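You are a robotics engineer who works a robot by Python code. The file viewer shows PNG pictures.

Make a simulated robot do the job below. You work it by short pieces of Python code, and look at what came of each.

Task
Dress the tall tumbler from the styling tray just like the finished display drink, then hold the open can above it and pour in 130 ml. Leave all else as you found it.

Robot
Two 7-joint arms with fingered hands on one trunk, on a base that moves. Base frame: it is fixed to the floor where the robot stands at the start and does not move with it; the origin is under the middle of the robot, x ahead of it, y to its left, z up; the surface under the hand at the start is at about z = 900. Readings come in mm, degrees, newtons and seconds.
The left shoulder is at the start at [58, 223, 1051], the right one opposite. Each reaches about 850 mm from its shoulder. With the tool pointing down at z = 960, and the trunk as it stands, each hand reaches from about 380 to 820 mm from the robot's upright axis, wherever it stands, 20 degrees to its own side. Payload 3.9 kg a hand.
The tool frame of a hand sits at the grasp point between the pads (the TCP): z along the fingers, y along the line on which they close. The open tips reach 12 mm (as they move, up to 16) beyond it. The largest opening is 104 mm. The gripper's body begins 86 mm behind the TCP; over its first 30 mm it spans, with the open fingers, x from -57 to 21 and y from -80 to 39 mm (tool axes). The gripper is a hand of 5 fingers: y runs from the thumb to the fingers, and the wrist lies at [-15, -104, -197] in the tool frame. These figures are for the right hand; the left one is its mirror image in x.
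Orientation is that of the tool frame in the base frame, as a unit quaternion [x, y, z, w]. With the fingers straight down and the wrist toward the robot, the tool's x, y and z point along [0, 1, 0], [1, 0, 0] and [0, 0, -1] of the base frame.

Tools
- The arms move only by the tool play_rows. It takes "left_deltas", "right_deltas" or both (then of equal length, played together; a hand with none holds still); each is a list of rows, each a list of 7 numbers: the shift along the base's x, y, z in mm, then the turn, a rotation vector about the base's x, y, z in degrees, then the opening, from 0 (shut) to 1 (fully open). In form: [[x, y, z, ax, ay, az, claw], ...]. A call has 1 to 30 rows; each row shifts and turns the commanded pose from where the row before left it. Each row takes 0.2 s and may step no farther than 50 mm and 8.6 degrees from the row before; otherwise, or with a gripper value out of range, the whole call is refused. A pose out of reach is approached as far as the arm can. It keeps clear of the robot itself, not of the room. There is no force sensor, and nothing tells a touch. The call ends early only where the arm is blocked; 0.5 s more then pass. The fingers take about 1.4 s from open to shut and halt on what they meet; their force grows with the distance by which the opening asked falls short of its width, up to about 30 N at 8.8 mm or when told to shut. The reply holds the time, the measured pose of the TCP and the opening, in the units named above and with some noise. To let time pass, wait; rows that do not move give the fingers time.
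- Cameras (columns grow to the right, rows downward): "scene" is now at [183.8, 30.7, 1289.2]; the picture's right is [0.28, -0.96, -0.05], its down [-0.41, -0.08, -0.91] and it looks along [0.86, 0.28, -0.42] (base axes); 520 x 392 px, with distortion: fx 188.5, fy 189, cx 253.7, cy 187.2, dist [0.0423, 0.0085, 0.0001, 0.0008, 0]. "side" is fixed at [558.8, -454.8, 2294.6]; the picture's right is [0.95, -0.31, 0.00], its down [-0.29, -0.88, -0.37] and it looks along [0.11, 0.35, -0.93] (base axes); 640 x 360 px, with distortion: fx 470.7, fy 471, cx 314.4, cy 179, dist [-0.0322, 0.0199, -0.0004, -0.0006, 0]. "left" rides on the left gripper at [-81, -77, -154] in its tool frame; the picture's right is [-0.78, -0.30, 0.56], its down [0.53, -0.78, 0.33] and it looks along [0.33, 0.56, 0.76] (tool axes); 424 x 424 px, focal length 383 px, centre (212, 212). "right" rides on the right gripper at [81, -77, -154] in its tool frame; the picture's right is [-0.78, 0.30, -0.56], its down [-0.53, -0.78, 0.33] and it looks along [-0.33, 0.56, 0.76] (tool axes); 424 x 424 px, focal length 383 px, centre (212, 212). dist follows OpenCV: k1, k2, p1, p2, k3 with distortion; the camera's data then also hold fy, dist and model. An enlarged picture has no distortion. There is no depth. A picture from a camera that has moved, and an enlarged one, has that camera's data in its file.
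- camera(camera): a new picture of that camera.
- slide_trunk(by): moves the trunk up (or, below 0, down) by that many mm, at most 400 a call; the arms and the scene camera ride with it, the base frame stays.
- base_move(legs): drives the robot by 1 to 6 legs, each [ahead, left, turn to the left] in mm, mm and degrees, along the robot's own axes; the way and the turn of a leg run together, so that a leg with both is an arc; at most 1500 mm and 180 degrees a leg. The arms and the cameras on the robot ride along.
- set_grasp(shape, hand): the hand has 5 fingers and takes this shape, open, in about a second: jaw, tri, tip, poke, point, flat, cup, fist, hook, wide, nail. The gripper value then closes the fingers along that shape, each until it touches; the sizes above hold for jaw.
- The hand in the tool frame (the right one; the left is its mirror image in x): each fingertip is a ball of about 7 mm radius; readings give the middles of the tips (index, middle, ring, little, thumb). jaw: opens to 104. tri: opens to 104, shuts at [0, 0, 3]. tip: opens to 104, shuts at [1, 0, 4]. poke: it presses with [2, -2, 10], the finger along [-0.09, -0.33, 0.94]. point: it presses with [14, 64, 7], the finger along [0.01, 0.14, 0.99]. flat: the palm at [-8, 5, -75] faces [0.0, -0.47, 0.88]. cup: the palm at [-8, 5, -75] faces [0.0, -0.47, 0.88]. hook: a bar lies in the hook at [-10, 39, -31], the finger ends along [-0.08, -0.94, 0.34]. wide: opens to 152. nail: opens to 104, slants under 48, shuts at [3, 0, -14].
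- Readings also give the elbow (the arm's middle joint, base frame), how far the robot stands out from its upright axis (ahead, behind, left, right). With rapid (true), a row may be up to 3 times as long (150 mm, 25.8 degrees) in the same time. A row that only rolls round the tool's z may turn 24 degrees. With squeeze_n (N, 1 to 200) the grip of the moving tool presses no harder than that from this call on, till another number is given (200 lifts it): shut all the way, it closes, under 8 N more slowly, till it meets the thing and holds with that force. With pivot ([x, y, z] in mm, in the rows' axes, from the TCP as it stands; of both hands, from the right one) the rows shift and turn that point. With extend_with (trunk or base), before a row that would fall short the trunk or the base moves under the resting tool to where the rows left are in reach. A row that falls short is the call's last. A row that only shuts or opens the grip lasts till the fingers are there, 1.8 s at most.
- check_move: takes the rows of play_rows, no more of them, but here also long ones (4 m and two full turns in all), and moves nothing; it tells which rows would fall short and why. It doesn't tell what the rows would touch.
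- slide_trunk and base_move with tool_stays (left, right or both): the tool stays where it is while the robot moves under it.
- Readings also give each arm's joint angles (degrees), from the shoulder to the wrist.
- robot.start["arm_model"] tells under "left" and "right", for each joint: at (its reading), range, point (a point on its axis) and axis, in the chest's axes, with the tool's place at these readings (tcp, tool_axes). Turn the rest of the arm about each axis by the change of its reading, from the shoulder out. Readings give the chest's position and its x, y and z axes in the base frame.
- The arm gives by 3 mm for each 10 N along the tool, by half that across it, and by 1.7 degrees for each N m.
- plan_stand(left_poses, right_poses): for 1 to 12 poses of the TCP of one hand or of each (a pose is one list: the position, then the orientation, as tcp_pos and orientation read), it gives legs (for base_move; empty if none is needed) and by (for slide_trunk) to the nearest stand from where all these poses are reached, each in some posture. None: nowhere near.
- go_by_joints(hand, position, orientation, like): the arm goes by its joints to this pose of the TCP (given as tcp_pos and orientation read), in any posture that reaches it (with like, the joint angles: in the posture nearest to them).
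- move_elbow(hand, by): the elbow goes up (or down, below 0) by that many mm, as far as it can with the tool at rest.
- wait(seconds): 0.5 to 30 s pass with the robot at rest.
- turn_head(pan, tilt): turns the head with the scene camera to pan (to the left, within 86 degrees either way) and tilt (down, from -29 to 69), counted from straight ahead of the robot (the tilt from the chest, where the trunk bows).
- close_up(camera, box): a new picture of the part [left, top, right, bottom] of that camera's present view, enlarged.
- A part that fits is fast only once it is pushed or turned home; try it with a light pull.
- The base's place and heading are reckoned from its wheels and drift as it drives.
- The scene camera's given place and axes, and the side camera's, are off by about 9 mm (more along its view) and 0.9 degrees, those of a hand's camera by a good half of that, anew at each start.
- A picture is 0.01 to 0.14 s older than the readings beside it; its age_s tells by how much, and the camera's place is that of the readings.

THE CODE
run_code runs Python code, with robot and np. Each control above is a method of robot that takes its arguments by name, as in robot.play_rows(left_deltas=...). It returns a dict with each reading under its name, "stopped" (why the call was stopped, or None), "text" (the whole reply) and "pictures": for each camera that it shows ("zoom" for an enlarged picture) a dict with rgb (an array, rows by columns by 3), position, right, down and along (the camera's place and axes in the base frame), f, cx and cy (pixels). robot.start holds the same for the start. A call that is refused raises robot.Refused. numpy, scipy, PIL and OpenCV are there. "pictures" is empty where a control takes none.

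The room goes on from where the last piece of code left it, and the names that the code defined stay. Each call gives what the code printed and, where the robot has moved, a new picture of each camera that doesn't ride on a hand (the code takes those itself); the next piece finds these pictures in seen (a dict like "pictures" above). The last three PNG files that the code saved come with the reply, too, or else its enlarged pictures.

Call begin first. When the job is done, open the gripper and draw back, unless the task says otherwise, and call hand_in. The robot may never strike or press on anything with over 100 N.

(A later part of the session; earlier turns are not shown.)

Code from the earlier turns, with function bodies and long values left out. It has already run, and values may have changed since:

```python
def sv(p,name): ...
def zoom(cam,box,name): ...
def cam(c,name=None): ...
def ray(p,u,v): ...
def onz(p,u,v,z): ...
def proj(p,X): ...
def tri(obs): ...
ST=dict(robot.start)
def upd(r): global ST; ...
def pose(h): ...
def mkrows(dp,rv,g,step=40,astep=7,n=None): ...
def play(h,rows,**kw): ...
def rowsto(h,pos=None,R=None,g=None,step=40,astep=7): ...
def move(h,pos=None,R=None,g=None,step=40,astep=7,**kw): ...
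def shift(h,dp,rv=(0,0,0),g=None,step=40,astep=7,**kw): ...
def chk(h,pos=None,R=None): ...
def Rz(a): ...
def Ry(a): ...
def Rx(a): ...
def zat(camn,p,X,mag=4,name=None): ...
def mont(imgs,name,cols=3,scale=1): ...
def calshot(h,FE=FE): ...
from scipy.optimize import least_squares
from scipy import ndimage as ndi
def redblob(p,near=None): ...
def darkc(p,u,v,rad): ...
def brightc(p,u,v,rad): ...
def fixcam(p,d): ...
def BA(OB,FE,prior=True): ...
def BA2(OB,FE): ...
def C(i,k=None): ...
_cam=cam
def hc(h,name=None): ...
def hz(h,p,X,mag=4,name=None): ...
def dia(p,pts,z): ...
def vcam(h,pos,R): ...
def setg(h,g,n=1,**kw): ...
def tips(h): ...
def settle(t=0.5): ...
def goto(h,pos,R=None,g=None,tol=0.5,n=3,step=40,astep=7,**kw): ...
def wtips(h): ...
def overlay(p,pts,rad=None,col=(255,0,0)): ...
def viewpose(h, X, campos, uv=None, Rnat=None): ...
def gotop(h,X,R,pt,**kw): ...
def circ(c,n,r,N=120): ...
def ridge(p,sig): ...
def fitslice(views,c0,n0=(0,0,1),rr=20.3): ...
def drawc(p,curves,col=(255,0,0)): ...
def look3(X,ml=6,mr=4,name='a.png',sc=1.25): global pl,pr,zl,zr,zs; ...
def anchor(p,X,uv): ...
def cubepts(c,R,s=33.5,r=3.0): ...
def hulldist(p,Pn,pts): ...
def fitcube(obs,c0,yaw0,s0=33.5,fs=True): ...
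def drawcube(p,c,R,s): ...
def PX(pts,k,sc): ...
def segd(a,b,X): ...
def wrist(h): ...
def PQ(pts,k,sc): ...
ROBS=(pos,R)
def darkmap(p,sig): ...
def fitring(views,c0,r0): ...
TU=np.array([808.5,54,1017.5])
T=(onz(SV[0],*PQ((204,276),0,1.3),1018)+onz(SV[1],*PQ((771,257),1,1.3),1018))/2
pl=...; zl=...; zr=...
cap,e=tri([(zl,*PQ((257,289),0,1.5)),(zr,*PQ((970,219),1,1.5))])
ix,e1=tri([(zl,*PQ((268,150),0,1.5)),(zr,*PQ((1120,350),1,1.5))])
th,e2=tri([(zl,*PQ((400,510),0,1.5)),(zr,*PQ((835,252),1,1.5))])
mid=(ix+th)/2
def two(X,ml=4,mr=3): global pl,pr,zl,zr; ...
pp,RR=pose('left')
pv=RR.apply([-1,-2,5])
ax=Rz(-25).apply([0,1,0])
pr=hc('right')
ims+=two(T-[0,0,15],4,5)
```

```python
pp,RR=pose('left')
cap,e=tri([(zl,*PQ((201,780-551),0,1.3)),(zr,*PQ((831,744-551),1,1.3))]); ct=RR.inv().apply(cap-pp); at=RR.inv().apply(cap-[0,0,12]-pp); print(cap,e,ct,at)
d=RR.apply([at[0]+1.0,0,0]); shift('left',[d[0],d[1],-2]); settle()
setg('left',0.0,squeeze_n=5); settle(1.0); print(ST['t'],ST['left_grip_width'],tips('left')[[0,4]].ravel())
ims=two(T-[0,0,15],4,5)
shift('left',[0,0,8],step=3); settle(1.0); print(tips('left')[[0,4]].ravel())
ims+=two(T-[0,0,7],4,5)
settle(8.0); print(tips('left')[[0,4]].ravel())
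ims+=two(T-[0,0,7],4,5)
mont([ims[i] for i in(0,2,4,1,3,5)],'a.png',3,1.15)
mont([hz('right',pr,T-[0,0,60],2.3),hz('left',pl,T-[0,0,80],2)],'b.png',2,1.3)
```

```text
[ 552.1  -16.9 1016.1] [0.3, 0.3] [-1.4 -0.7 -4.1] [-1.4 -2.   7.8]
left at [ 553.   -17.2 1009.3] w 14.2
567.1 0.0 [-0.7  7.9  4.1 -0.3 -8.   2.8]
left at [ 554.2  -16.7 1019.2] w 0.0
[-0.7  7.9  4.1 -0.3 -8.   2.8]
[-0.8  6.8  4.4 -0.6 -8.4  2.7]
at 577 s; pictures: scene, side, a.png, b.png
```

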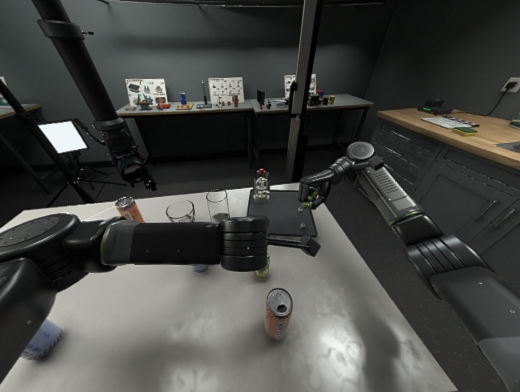

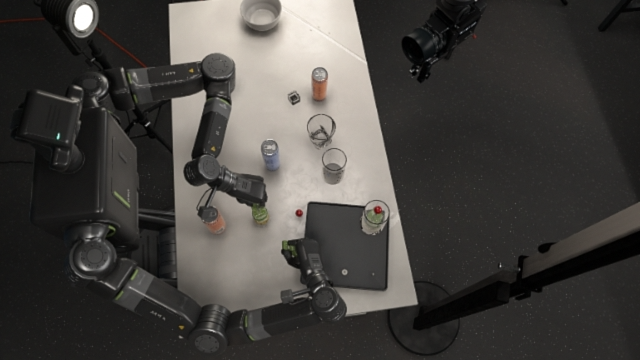

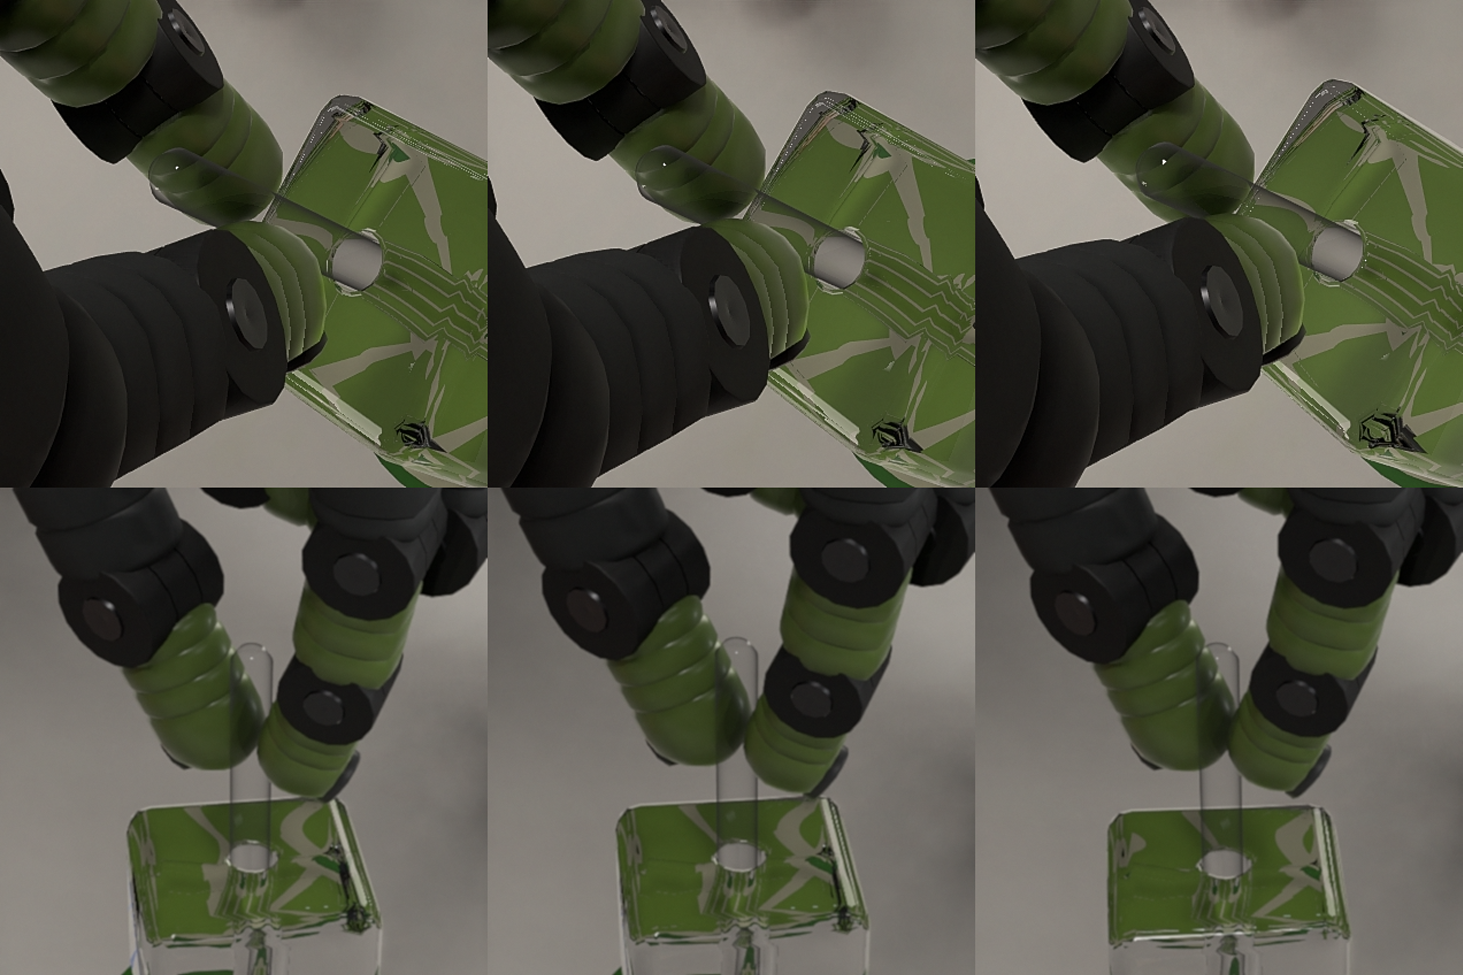

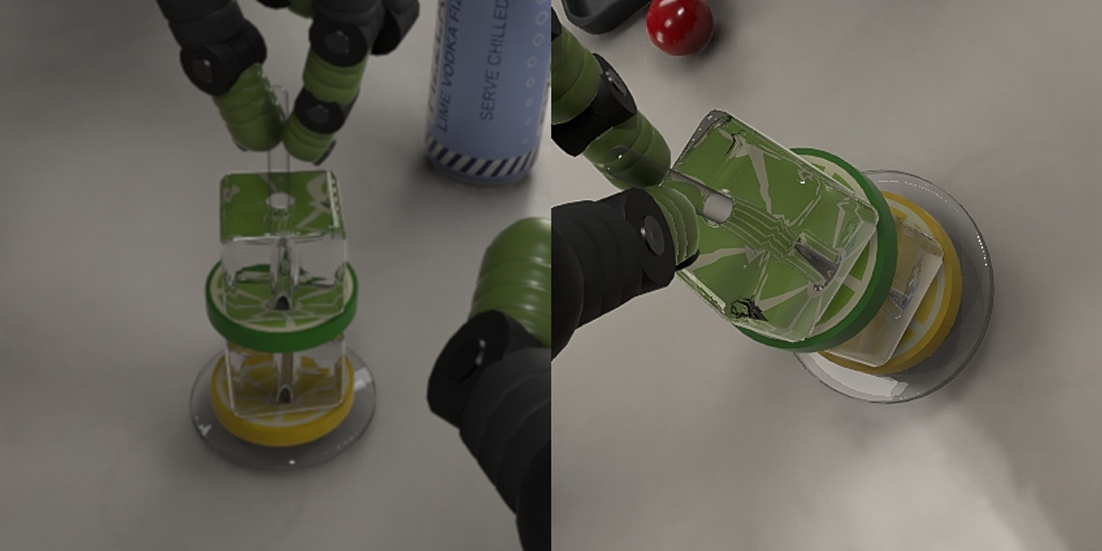

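```python
pp,RR=pose('left')
def rodin(zl,zr,capl,capr,hl,hr,pp,RR):
    cap,e=tri([(zl,*capl),(zr,*capr)]); ho,e2=tri([(zl,*hl),(zr,*hr)]); a=RR.inv().apply(cap-pp); b=RR.inv().apply(ho-pp)
    t=(4.5-a[2])/(b[2]-a[2]); print('cap',np.round(a,2),e,'hole',np.round(b,2),e2,'at pinch',np.round(a+t*(b-a),2))
s=1.15
rodin(ims[2],ims[3],PQ((664,172),1,s),PQ((738,657-488),1,s),PQ((839,259),1,s),PQ((740,856-488),1,s),pp,RR)
rodin(ims[4],ims[5],PQ((1163,169),2,s),PQ((1221,662-488),2,s),PQ((1337,256),2,s),PQ((1224,862-488),2,s),pp,RR)
settle(6.0); print(tips('left')[[0,4]].ravel())
i2=two(T-[0,0,7],4,5)
mont([ims[4],i2[0],ims[5],i2[1]],'a.png',2,1.4)
```

```text
cap [-3.3  0.5 -6.9] [0.1, 0.1] hole [-2.4 -2.7 28.1] [0.1, 0.1] at pinch [-3.  -0.5  4.5]
cap [-4.4  0.3 -6.5] [0.1, 0.1] hole [-3.5 -2.8 28.6] [0.0, 0.0] at pinch [-4.1 -0.7  4.5]
[-2.2  3.9  3.8  0.  -4.7  3.1]
at 583 s; pictures: scene, side, a.png
```

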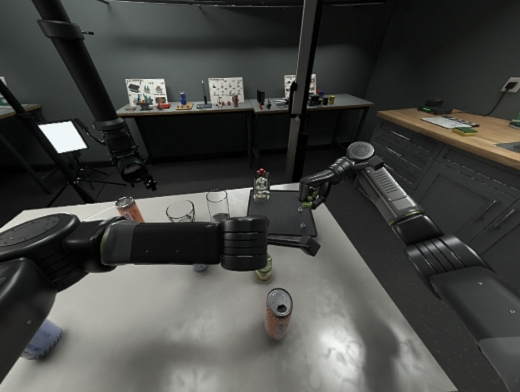

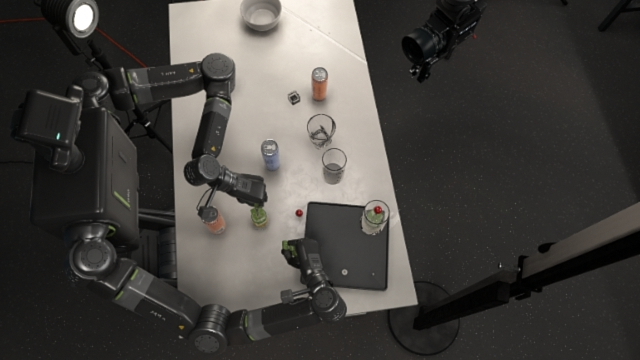

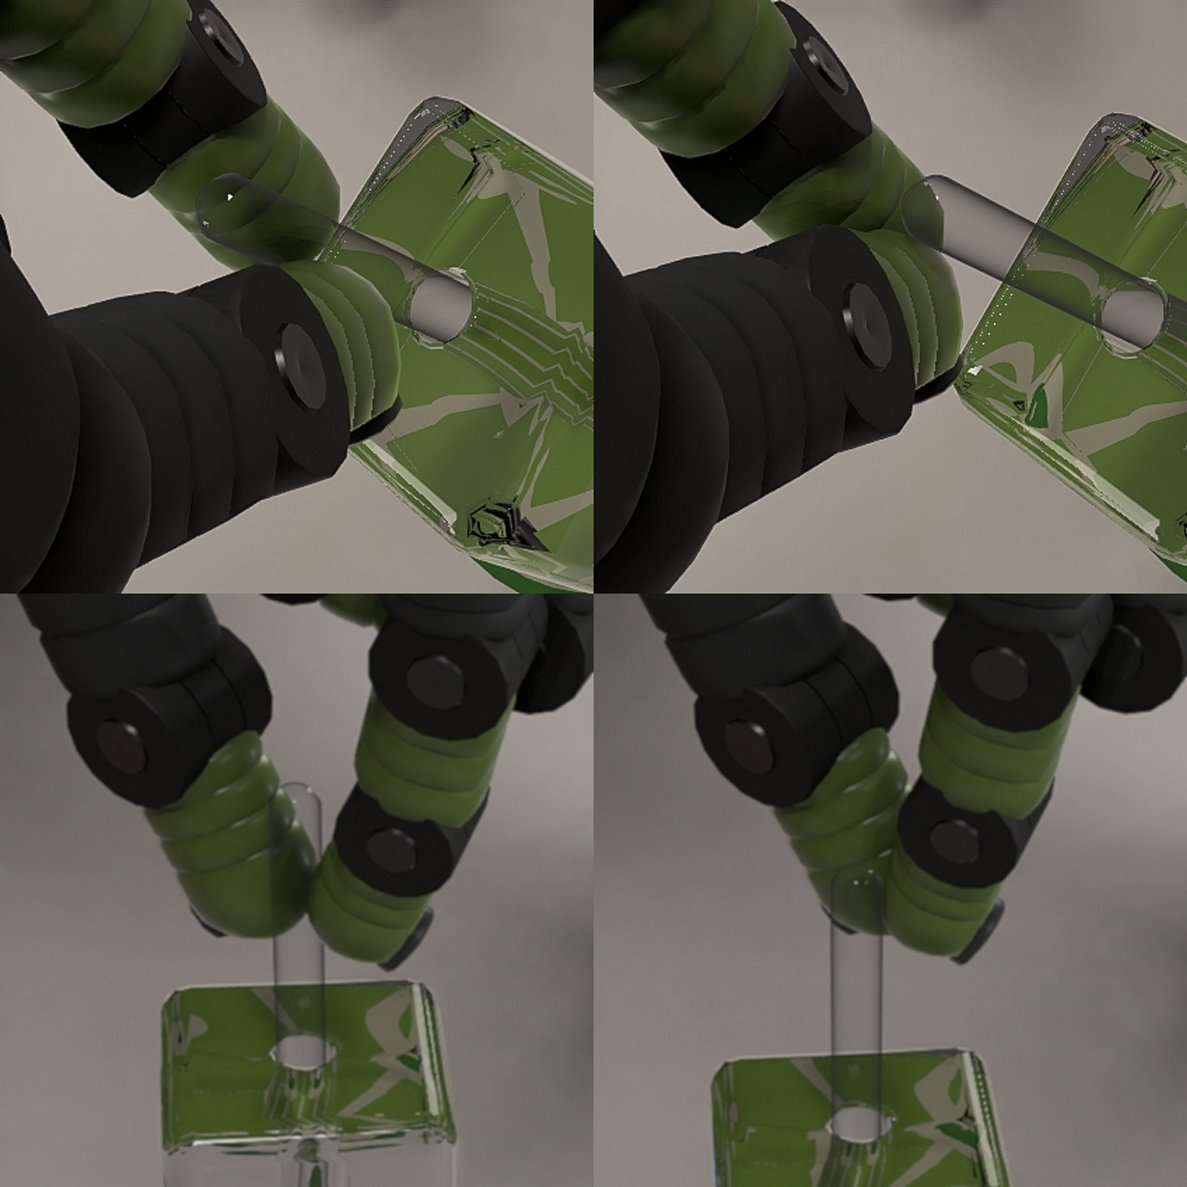

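```python
setg('left',0.2); settle()
shift('left',[0,0,-8],step=4); settle()
i2=two(T-[0,0,12],3.5,5)
mont(i2,'a.png',2,1.6)
```

```text
left at [ 553.9  -16.4 1009.7] w 21.9
at 586 s; pictures: scene, side, a.png
```

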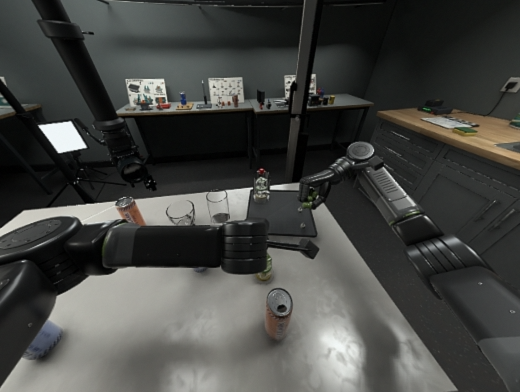

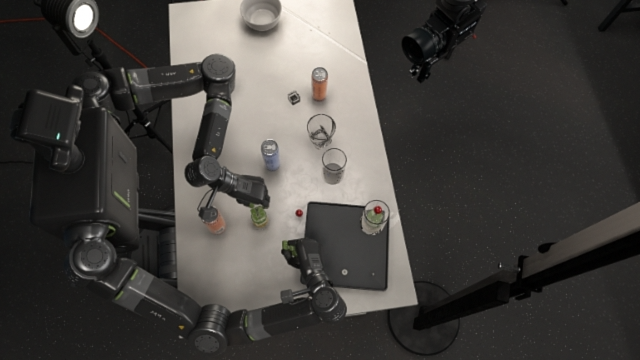

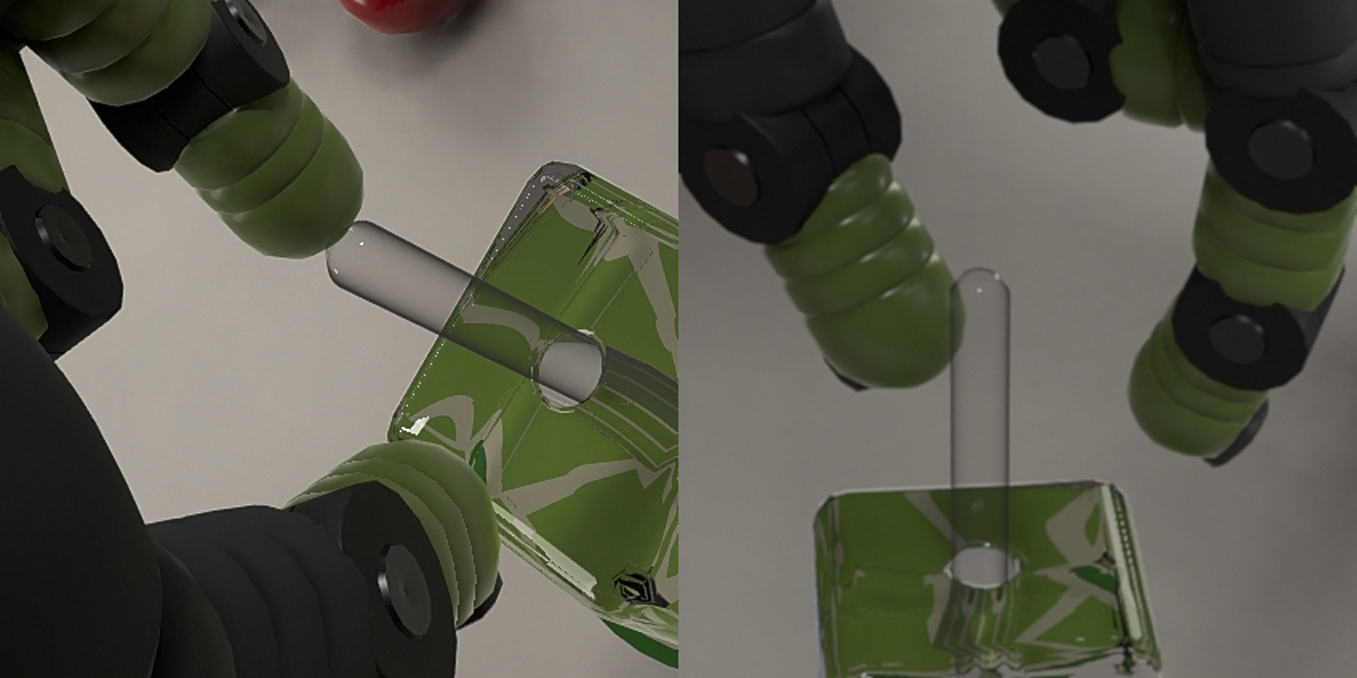

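```python
def rodin(zl,zr,capl,capr,hl,hr):
    pp,RR=pose('left')
    cap,e=tri([(zl,*capl),(zr,*capr)]); ho,e2=tri([(zl,*hl),(zr,*hr)]); a=RR.inv().apply(cap-pp); b=RR.inv().apply(ho-pp)
    t=(4.5-a[2])/(b[2]-a[2]); m=a+t*(b-a); print('cap',np.round(a,2).tolist(),e,'hole',np.round(b,2).tolist(),e2,'at pinch',np.round(m,2).tolist(),'world cap',cap); return a,m,cap
s=1.6
a,m,cap=rodin(i2[0],i2[1],PQ((362,256),0,s),PQ((981,297),1,s),PQ((569,370),0,s),PQ((983,566),1,s))
pp,RR=pose('left')
ix,e1=tri([(i2[0],*PQ((293,187),0,s)),(i2[1],*PQ((1195,392),1,s))]); th,e2=tri([(i2[0],*PQ((412,528),0,s)),(i2[1],*PQ((888,315),1,s))]); print(RR.inv().apply(ix-pp),e1,RR.inv().apply(th-pp),e2)
d=RR.apply([m[0]-0.6,m[1]+1.0,0]); shift('left',[d[0],d[1],0],step=4); settle()
T=cap
i2=two(T-[0,0,12],4,5)
mont(i2,'a.png',2,1.6)
```

```text
cap [-9.64, -1.3, -6.02] [0.7, 0.7] hole [-8.73, -5.01, 29.0] [0.5, 0.5] at pinch [-9.37, -2.42, 4.5] world cap [ 548.   -24.3 1015.8]
[ 2.  16.4  8.1] [0.7, 0.7] [  0.7 -19.4   5.7] [0.8, 0.8]
left at [ 547.9  -25.8 1010.5] w 21.9
at 587 s; pictures: scene, side, a.png
```

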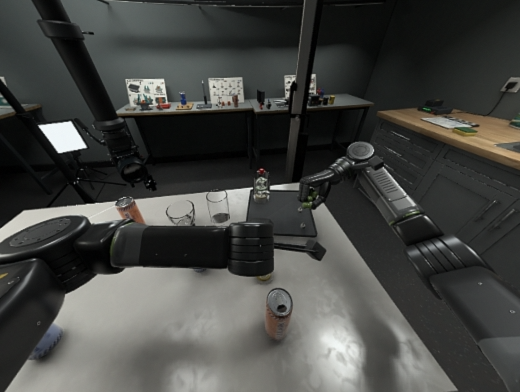

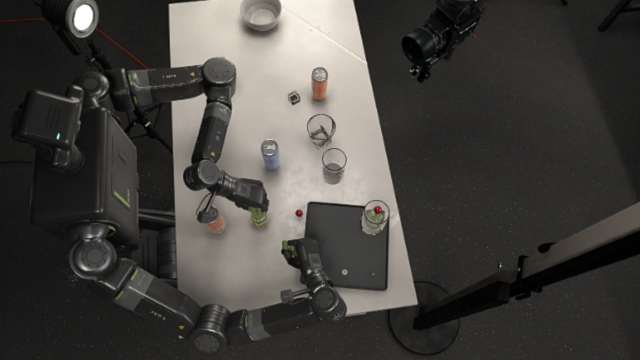

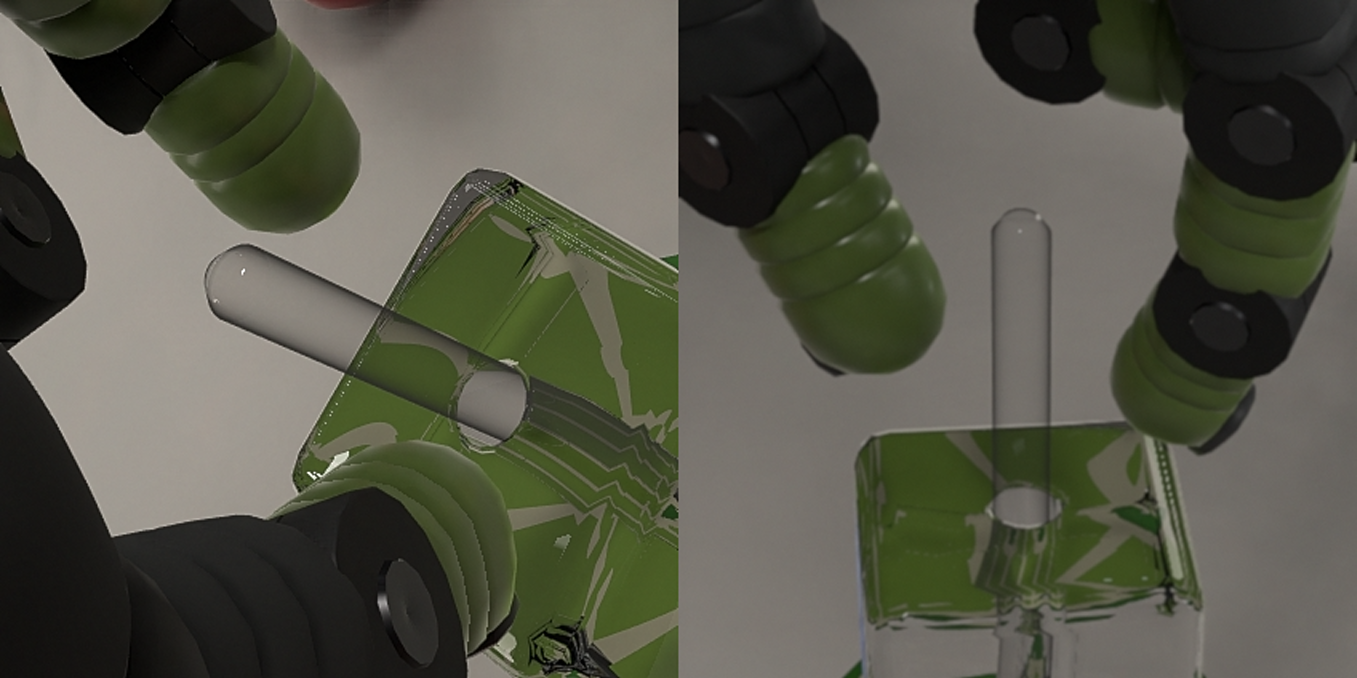

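```python
a,m,cap=rodin(i2[0],i2[1],PQ((244,283),0,s),PQ((1021,238),1,s),PQ((491,405),0,s),PQ((1025,508),1,s))
if abs(m[0]-0.6)>0.6:
    d=pose('left')[1].apply([m[0]-0.6,0,0]); shift('left',[d[0],d[1],0]); settle()
setg('left',0.0,squeeze_n=4.5); settle(0.5); print(ST['t'],ST['left_grip_width'],tips('left')[[0,4]].ravel())
shift('left',[0,0,6],step=3); settle(0.5); print(tips('left')[[0,4]].ravel())
ims=two(T-[0,0,7],4,5)
settle(10.0); print(tips('left')[[0,4]].ravel())
ims+=two(T-[0,0,7],4,5)
mont(ims,'a.png',2,1.4)
```

```text
cap [0.81, 0.67, -6.31] [0.2, 0.2] hole [1.85, -2.94, 28.89] [0.1, 0.1] at pinch [1.13, -0.44, 4.5] world cap [ 548.2  -25.2 1016.7]
589.7 3.3 [ -0.6   6.4   4.4   0.  -11.3   2.5]
left at [ 548.6  -24.3 1016.7] w 3.3
[ -0.6   6.4   4.4   0.  -11.3   2.5]
[ -0.6   6.4   4.4   0.  -11.3   2.5]
at 601 s; pictures: scene, side, a.png
```

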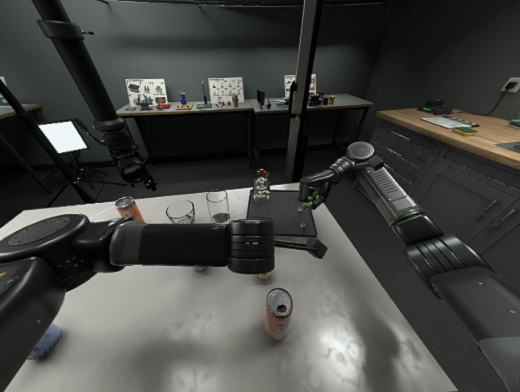

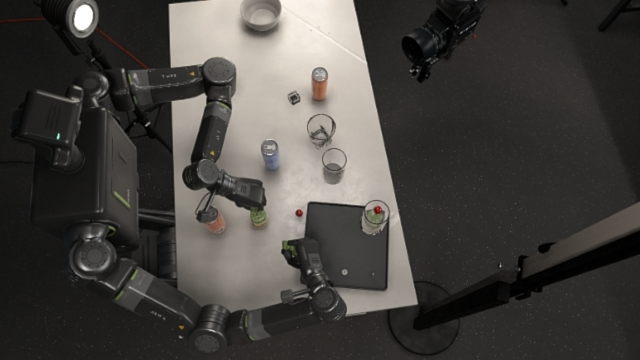

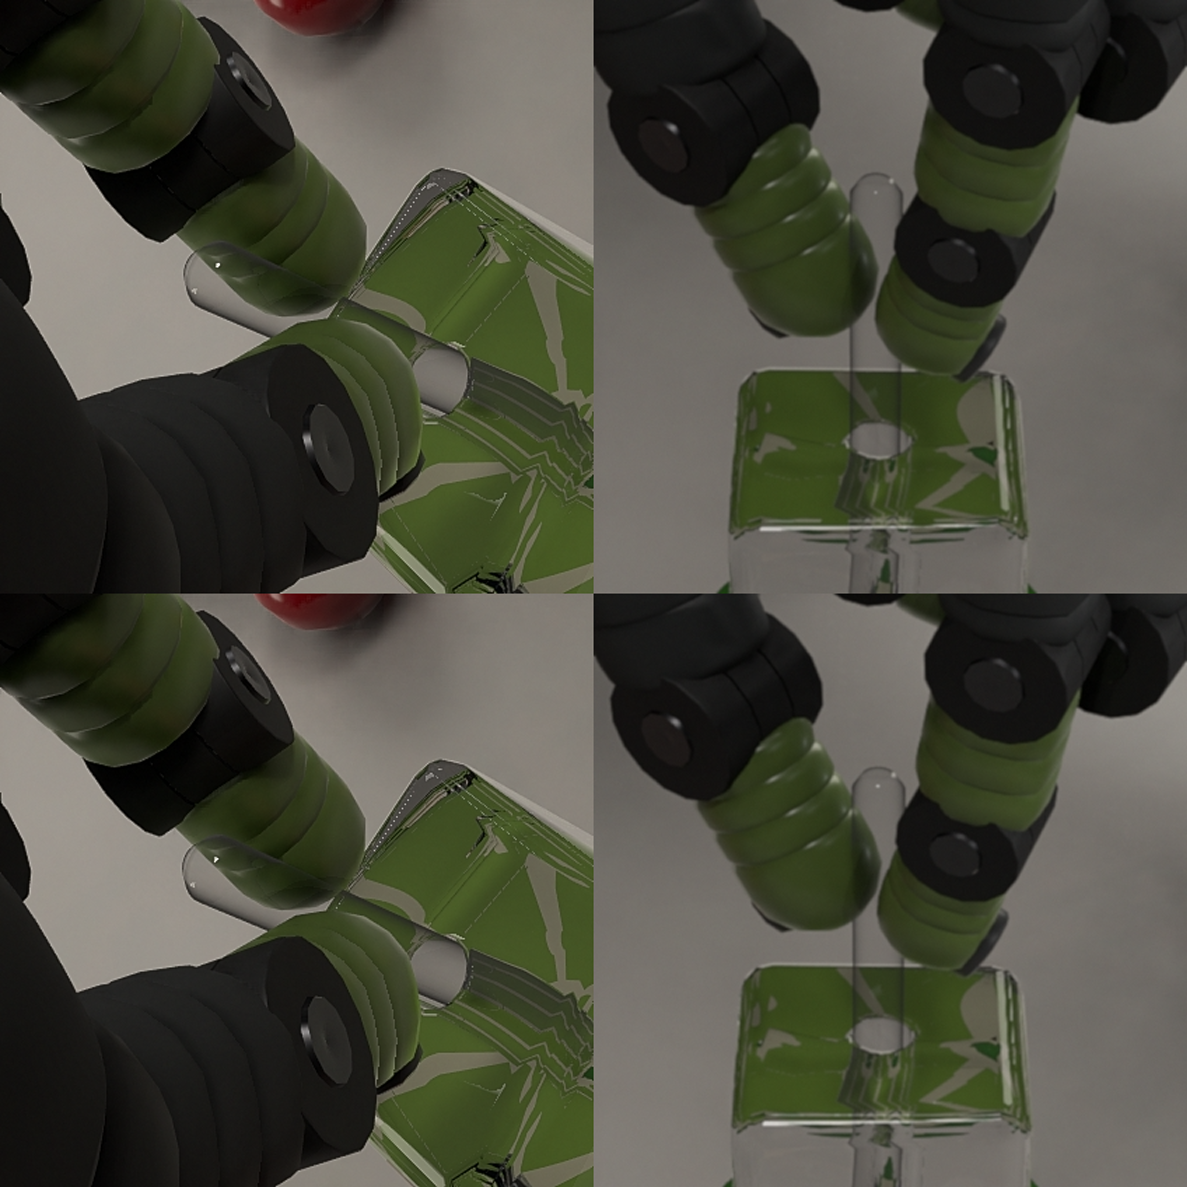

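```python
ZT=pose('left')[0][2]-6
move('right',*ROBS,step=30,astep=6)
shift('left',[0,0,8],step=4)
pp,RR=pose('left'); shift('left',[722-pp[0],40-pp[1],0],step=12); settle()
print(tips('left')[[0,4]].ravel(),ST['left_elbow'])
pp,RR=pose('left')
i2=two(pp+[0,0,-5],4,5); i3=two(np.array([760,45,970]),1.6,2)
mont(i2+i3,'a.png',2,1.3)
```

```text
right at [ 720.6 -160.3 1085.2] err [ 0.6  1.5 -1.3] ang 0.19 w 0.0
left at [ 547.5  -26.  1024.5] w 3.6
left at [ 724.    41.5 1023.1] w 3.7
[-1.4  7.2  3.3  0.4 -9.9  1.9] [544.5, 400.3, 1184.0]
at 608 s; pictures: scene, side, a.png
```

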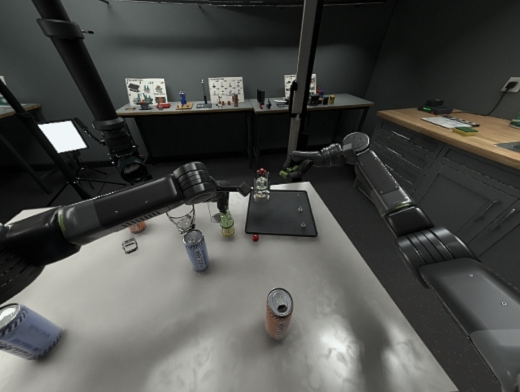

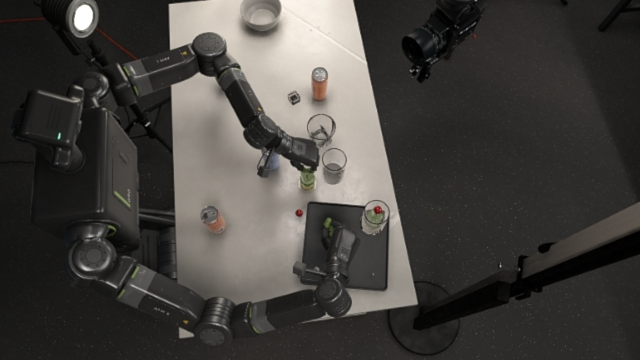

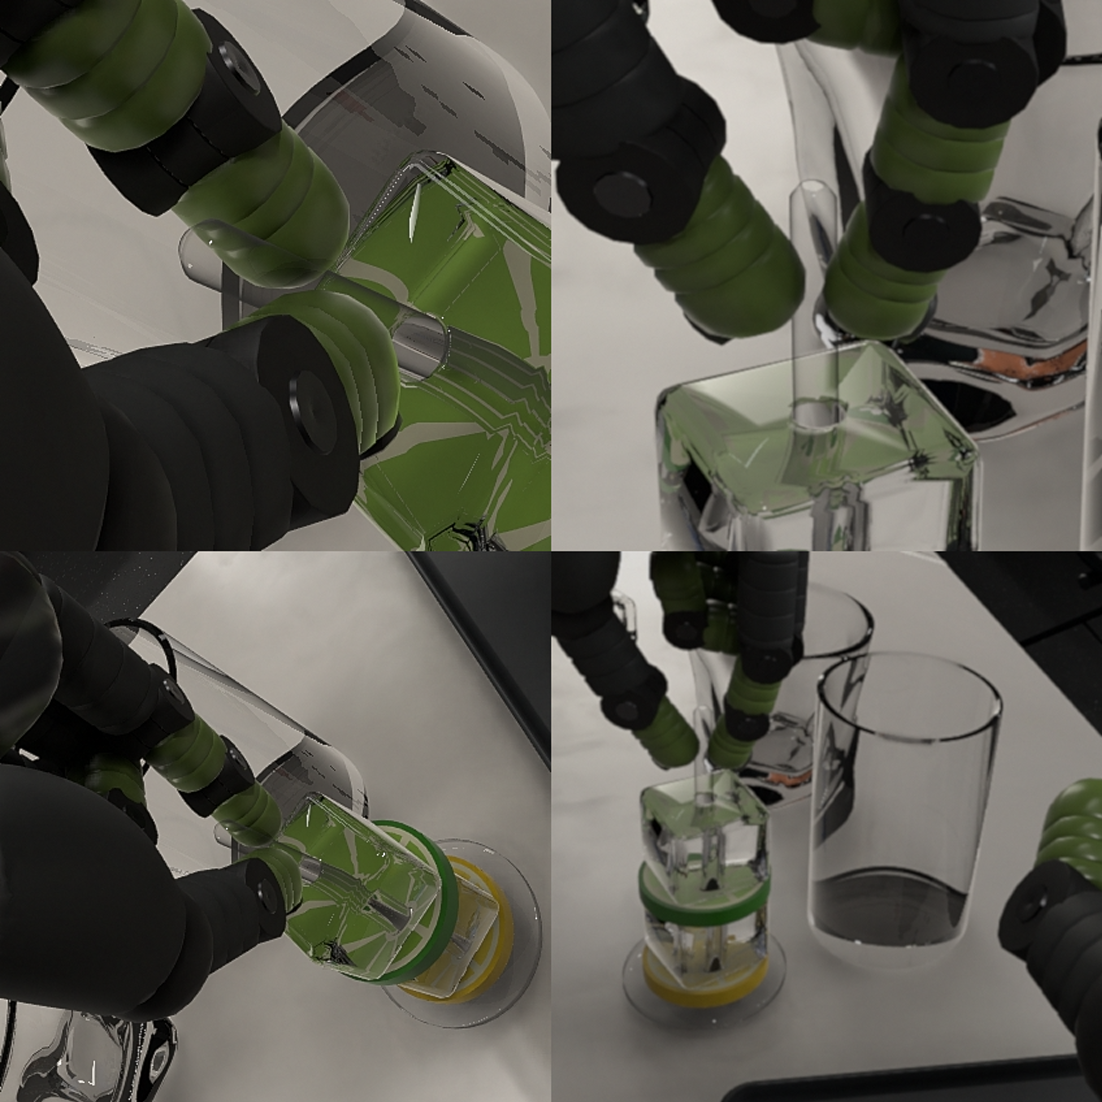

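```python
pp,RR=pose('left'); zd=pp[2]-107.5
c1=dia(i3[0],PQ([(478,838-551),(525,870-551),(541,935-551),(520,1005-551),(455,1027-551),(400,1003-551)],0,1.3),zd)
c2=dia(i3[1],PQ([(624,985-551),(660,1020-551),(715,1028-551),(770,1008-551),(787,972-551)],1,1.3),zd-2); print(c1,c2,pp)
x=fitring([i3[1]],TU+[0,0,-2],35.5); print('rim right',x,dia(i3[1],PQ([(820,692-551),(870,732-551),(920,739-551),(975,727-551),(999,700-551)],1,1.3),1016))
off=c1[0]-pp[:2]; print('foot offset',off)
shift('left',[0,0,122],step=14)
shift('left',[TU[0]-c1[0][0],TU[1]-c1[0][1],0],step=12); settle()
print(tips('left')[[0,4]].ravel())
i2=two(TU+[0,0,15],2.6,3); ps=_cam('scene'); zs=zat('scene',ps,TU+[0,0,15],6)
mont(i2+[np.asarray(zs['rgb'])[:,48:472]],'a.png',3,1.3)
```

```text
(array([719.7,  38.7]), np.float64(60.7), array([ 0.4,  0.1, -1.3,  1.2, -0.1, -0.3])) (array([722. ,  38.7]), np.float64(60.0), array([ 0.6, -0.9, -0. ,  1. , -0.7])) [ 724.1   41.5 1023.1]
rim right [ 810.    53.3 1016.7   35.7] (array([810.2,  55.4]), np.float64(71.5), array([-0.6,  1. ,  0.1, -1.6,  0.9]))
foot offset [-4.4 -2.8]
left at [ 722.2   40.6 1148. ] w 3.7
left at [ 811.2   58.5 1145.6] w 3.7
[-1.4  7.2  3.3  0.4 -9.9  1.9]
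at 613 s; pictures: scene, side, a.png
```

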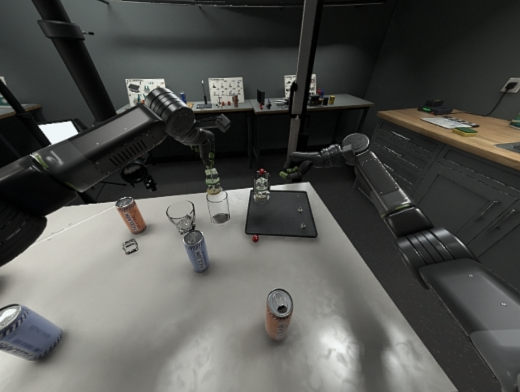

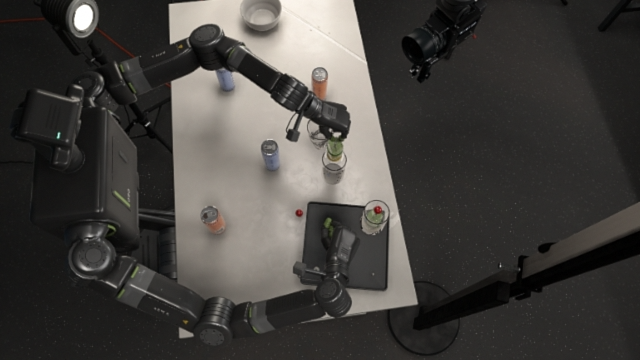

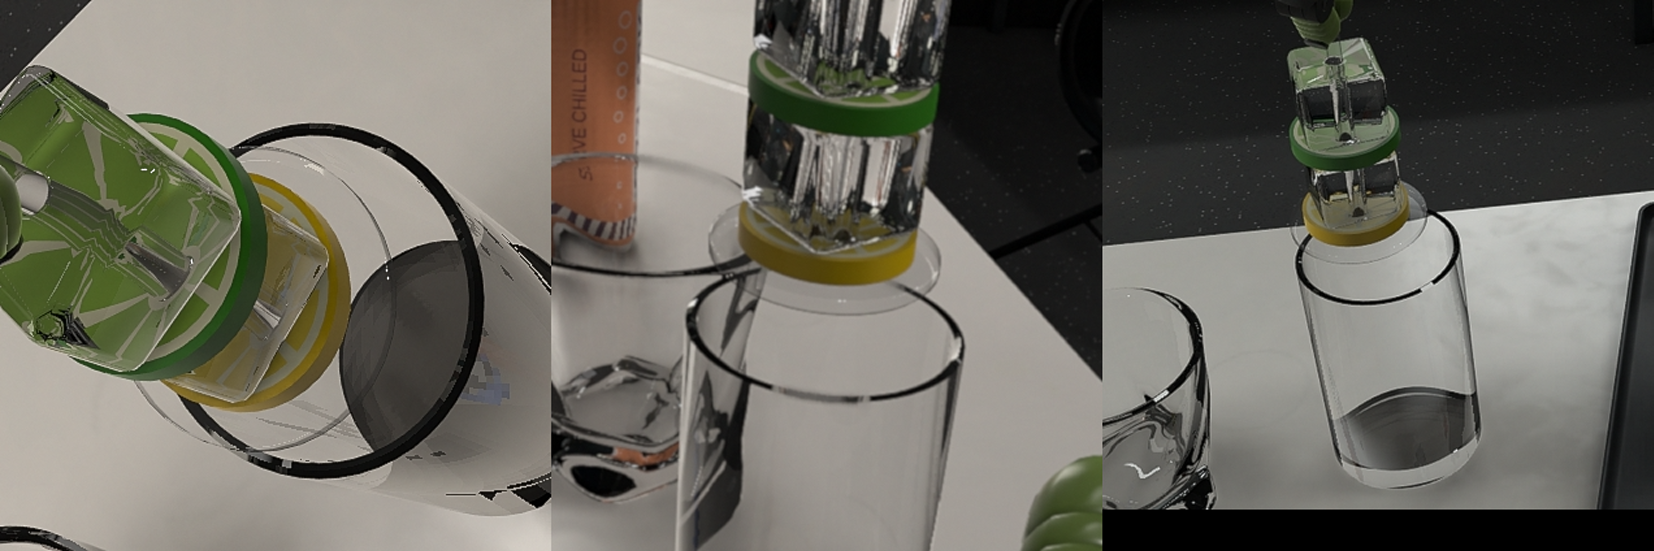

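```python
def circdist(p,c,r,pts):
    uv=proj(p,circ(c,[0,0,1],r,720)); return np.array([np.linalg.norm(uv-q,axis=1).min() for q in pts])
def anchor_rim(p,pts,c=None,r=35.6):
    c=TU if c is None else c
    cc,d,res=dia(p,pts,c[2]); print('  rim',cc,d,np.abs(res).max()); return anchor(p,c,proj(p,[cc[0],cc[1],c[2]]))
def fitcirc(obs,c0,r):
    def res(x):
        out=[]
        for p,pts in obs:
            Q=np.array([onz(p,u,v,x[2]) for u,v in pts]); out+=list(np.linalg.norm(Q[:,:2]-x[:2],axis=1)-r)
        return np.array(out)
    s=least_squares(res,c0,loss='soft_l1',f_scale=0.7); print('circle',s.x,s.fun); return s.x
TU=np.array([809.3,54.0,1016.8]); s=1.3
al=anchor_rim(i2[0],PX([(310,129),(400,160),(460,235),(477,310),(455,395),(400,452),(310,472),(245,457),(195,410)],0,s))
ar=anchor_rim(i2[1],PX([(692,320),(720,365),(790,391),(870,398),(930,383),(958,345)],1,s))
asn=anchor_rim(zs,PX([(1298,262),(1330,297),(1380,302),(1435,283),(1459,240)],2,s))
c=fitcirc([(al,PX([(262,147),(340,185),(385,255),(395,310),(370,395),(300,443),(240,449),(180,428),(140,392)],0,s)),(ar,PX([(709,245),(800,307),(870,314),(920,303),(941,272)],1,s)),(asn,PX([(1291,230),(1330,262),(1380,259),(1424,215)],2,s))],[809,54,1037],30.4)
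print(TU-c)
```

```text
rim [808.4  54.7] 70.8 0.595932370947736
  rim [809.5  52.7] 70.4 0.5588598834557388
  rim [831.  51.] 75.1 0.04836040736928737
circle [ 811.3   60.2 1034.6] [ 0.5 -0.5 -0.1  0.7  1.3 -0.2 -0.8 -0.6  0.2  0.3 -0.6  0.3  0.4 -0.4  0.3  0.  -0.2 -1.9]
[ -2.   -6.2 -17.8]
at 613 s; pictures: none, as the robot has not moved
```

```python
shift('left',[-2,-6.3,0],step=4); shift('left',[0,0,-10],step=5); settle()
print(tips('left')[[0,4]].ravel())
i2=two(TU+[0,0,8],2.8,3.6); ps=_cam('scene'); zs=zat('scene',ps,TU+[0,0,8],6)
mont(i2+[np.asarray(zs['rgb'])[:,48:472]],'a.png',3,1.3)
```

```text
left at [ 809.9   49.7 1145. ] w 4.2
left at [ 808.9   49.5 1134.6] w 4.2
[-1.4  7.2  3.3 -0.4 -9.8  2.3]
at 615 s; pictures: scene, side, a.png
```

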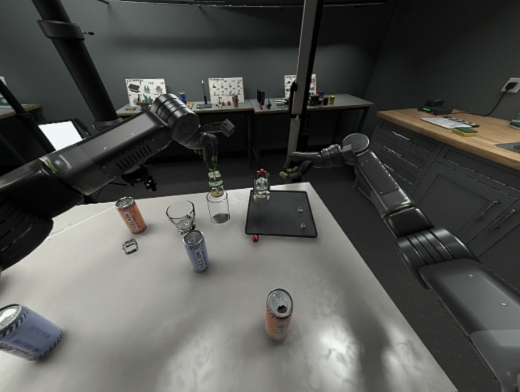

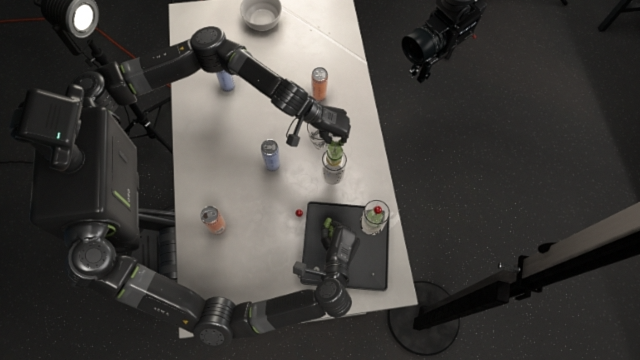

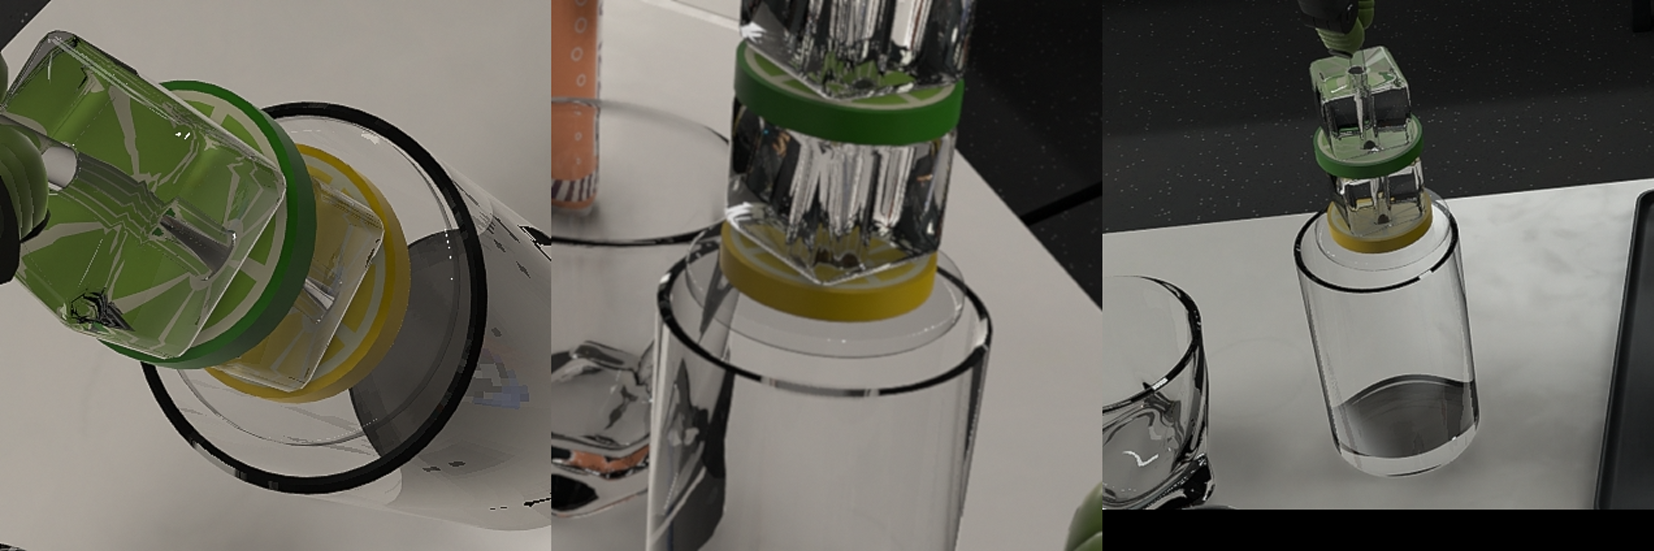

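```python
al=anchor_rim(i2[0],PX([(310,108),(400,140),(460,215),(479,295),(460,385),(400,455),(310,485),(230,470),(170,420)],0,s))
ar=anchor_rim(i2[1],PX([(664,300),(695,345),(775,384),(870,393),(945,376),(988,330)],1,s))
asn=anchor_rim(zs,PX([(1297,250),(1325,285),(1380,291),(1432,271),(1456,230)],2,s))
c=fitcirc([(al,PX([(300,117),(385,152),(440,220),(457,285),(435,370),(370,430),(300,444),(230,425),(185,380)],0,s)),(ar,PX([(685,275),(730,322),(800,350),(870,356),(935,338),(963,298)],1,s)),(asn,PX([(1316,232),(1345,261),(1390,267),(1430,250),(1448,220)],2,s))],[809,54,1027],30.4)
print(TU-c)
settle(0.7)
i3=two(TU+[0,0,8],2.8,3.6); ps=_cam('scene'); zs2=zat('scene',ps,TU+[0,0,8],6)
mont(i3+[np.asarray(zs2['rgb'])[:,48:472]],'a.png',3,1.3)
```

```text
rim [809.2  54.8] 71.6 0.5246654978621947
  rim [809.9  52.7] 71.0 0.568894711258821
  rim [829.7  51.5] 74.1 0.5012179014910103
circle [ 806.5   50.4 1026. ] [-0.4 -1.7 -0.7  0.5  0.8  0.2 -0.4 -0.3 -0.7  0.3 -0.4  1.1  1.4 -0.3 -1.1 -0.2 -3.2 -1.7 -2.  -1.1]
[ 2.8  3.6 -9.2]
at 616 s; pictures: scene, side, a.png
```

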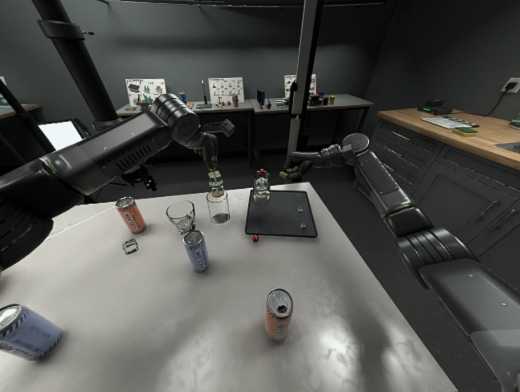

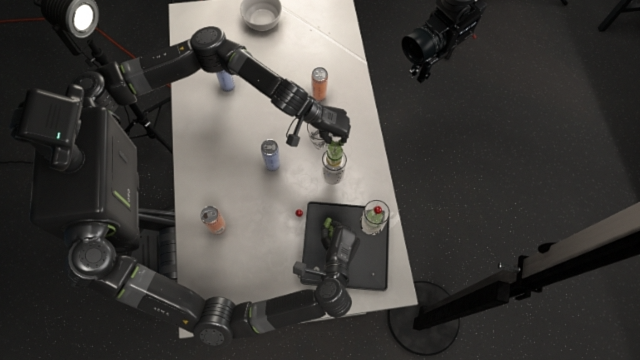

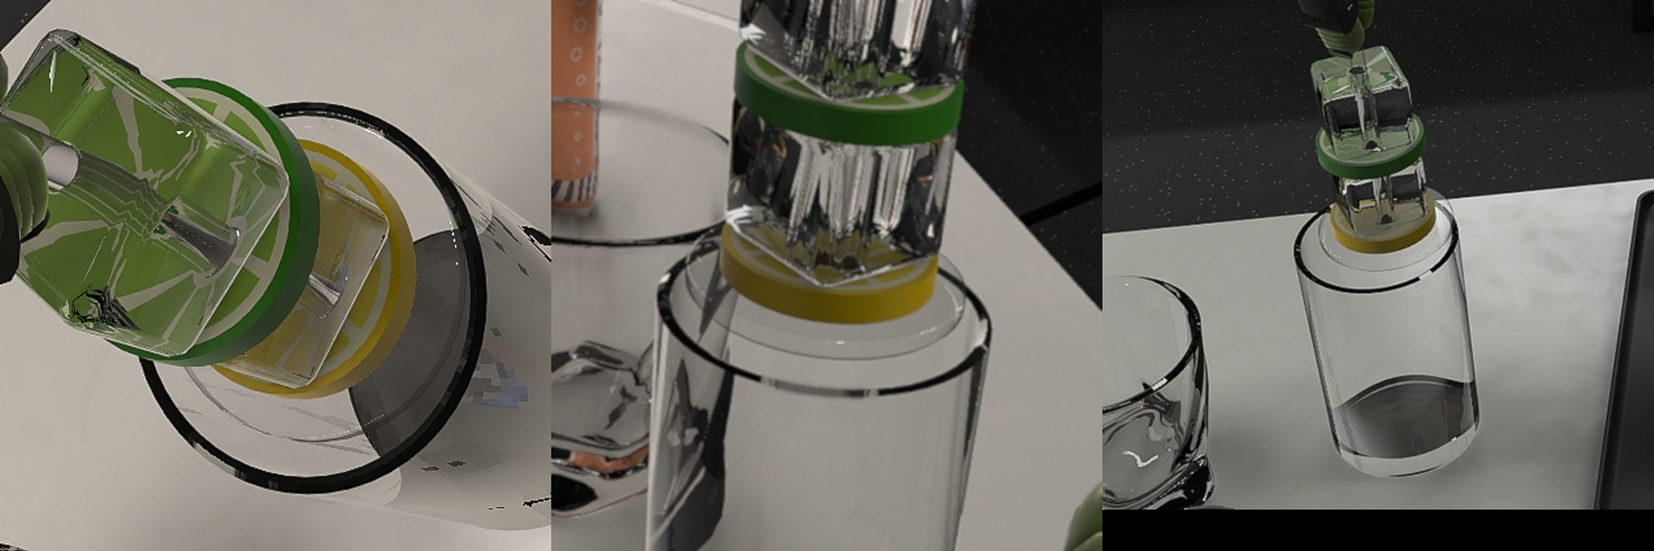

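```python
def yel(p):
    im=np.asarray(p['rgb']).astype(float); r,g,b=im[...,0],im[...,1],im[...,2]
    return (r>b*2.6+5)&(r>g*1.08)&(g>b*2)
box=None; xs=[]
u,v=proj(ps,TU+[0,0,8]); box=[float(u-520/12),float(v-392/12),float(u+520/12),float(v+392/12)]
def lemx(z):
    m=ndi.binary_opening(yel(z),iterations=1); m[:, :150]=0; m[:,380:]=0; ys,x=np.nonzero(m); return (np.percentile(x,0.5)+np.percentile(x,99.5))/2
print('prev',lemx(zs),lemx(zs2))
for k in range(12):
    z=robot.close_up(camera='scene',box=box)['pictures']['zoom']; xs.append(lemx(z))
print(np.array(xs)); settle(0.5); print(ST['t'],tips('left')[[0,4]].ravel())
```

```text
prev 262.9475 265.0
[265. 265. 265. 265. 265. 265. 265. 265. 265. 265. 265. 265.]
616.3 [-1.4  7.2  3.3 -0.4 -9.8  2.3]
at 616 s; pictures: scene, side, 1339_zoom.png, 1340_zoom.png, 1341_zoom.png
```

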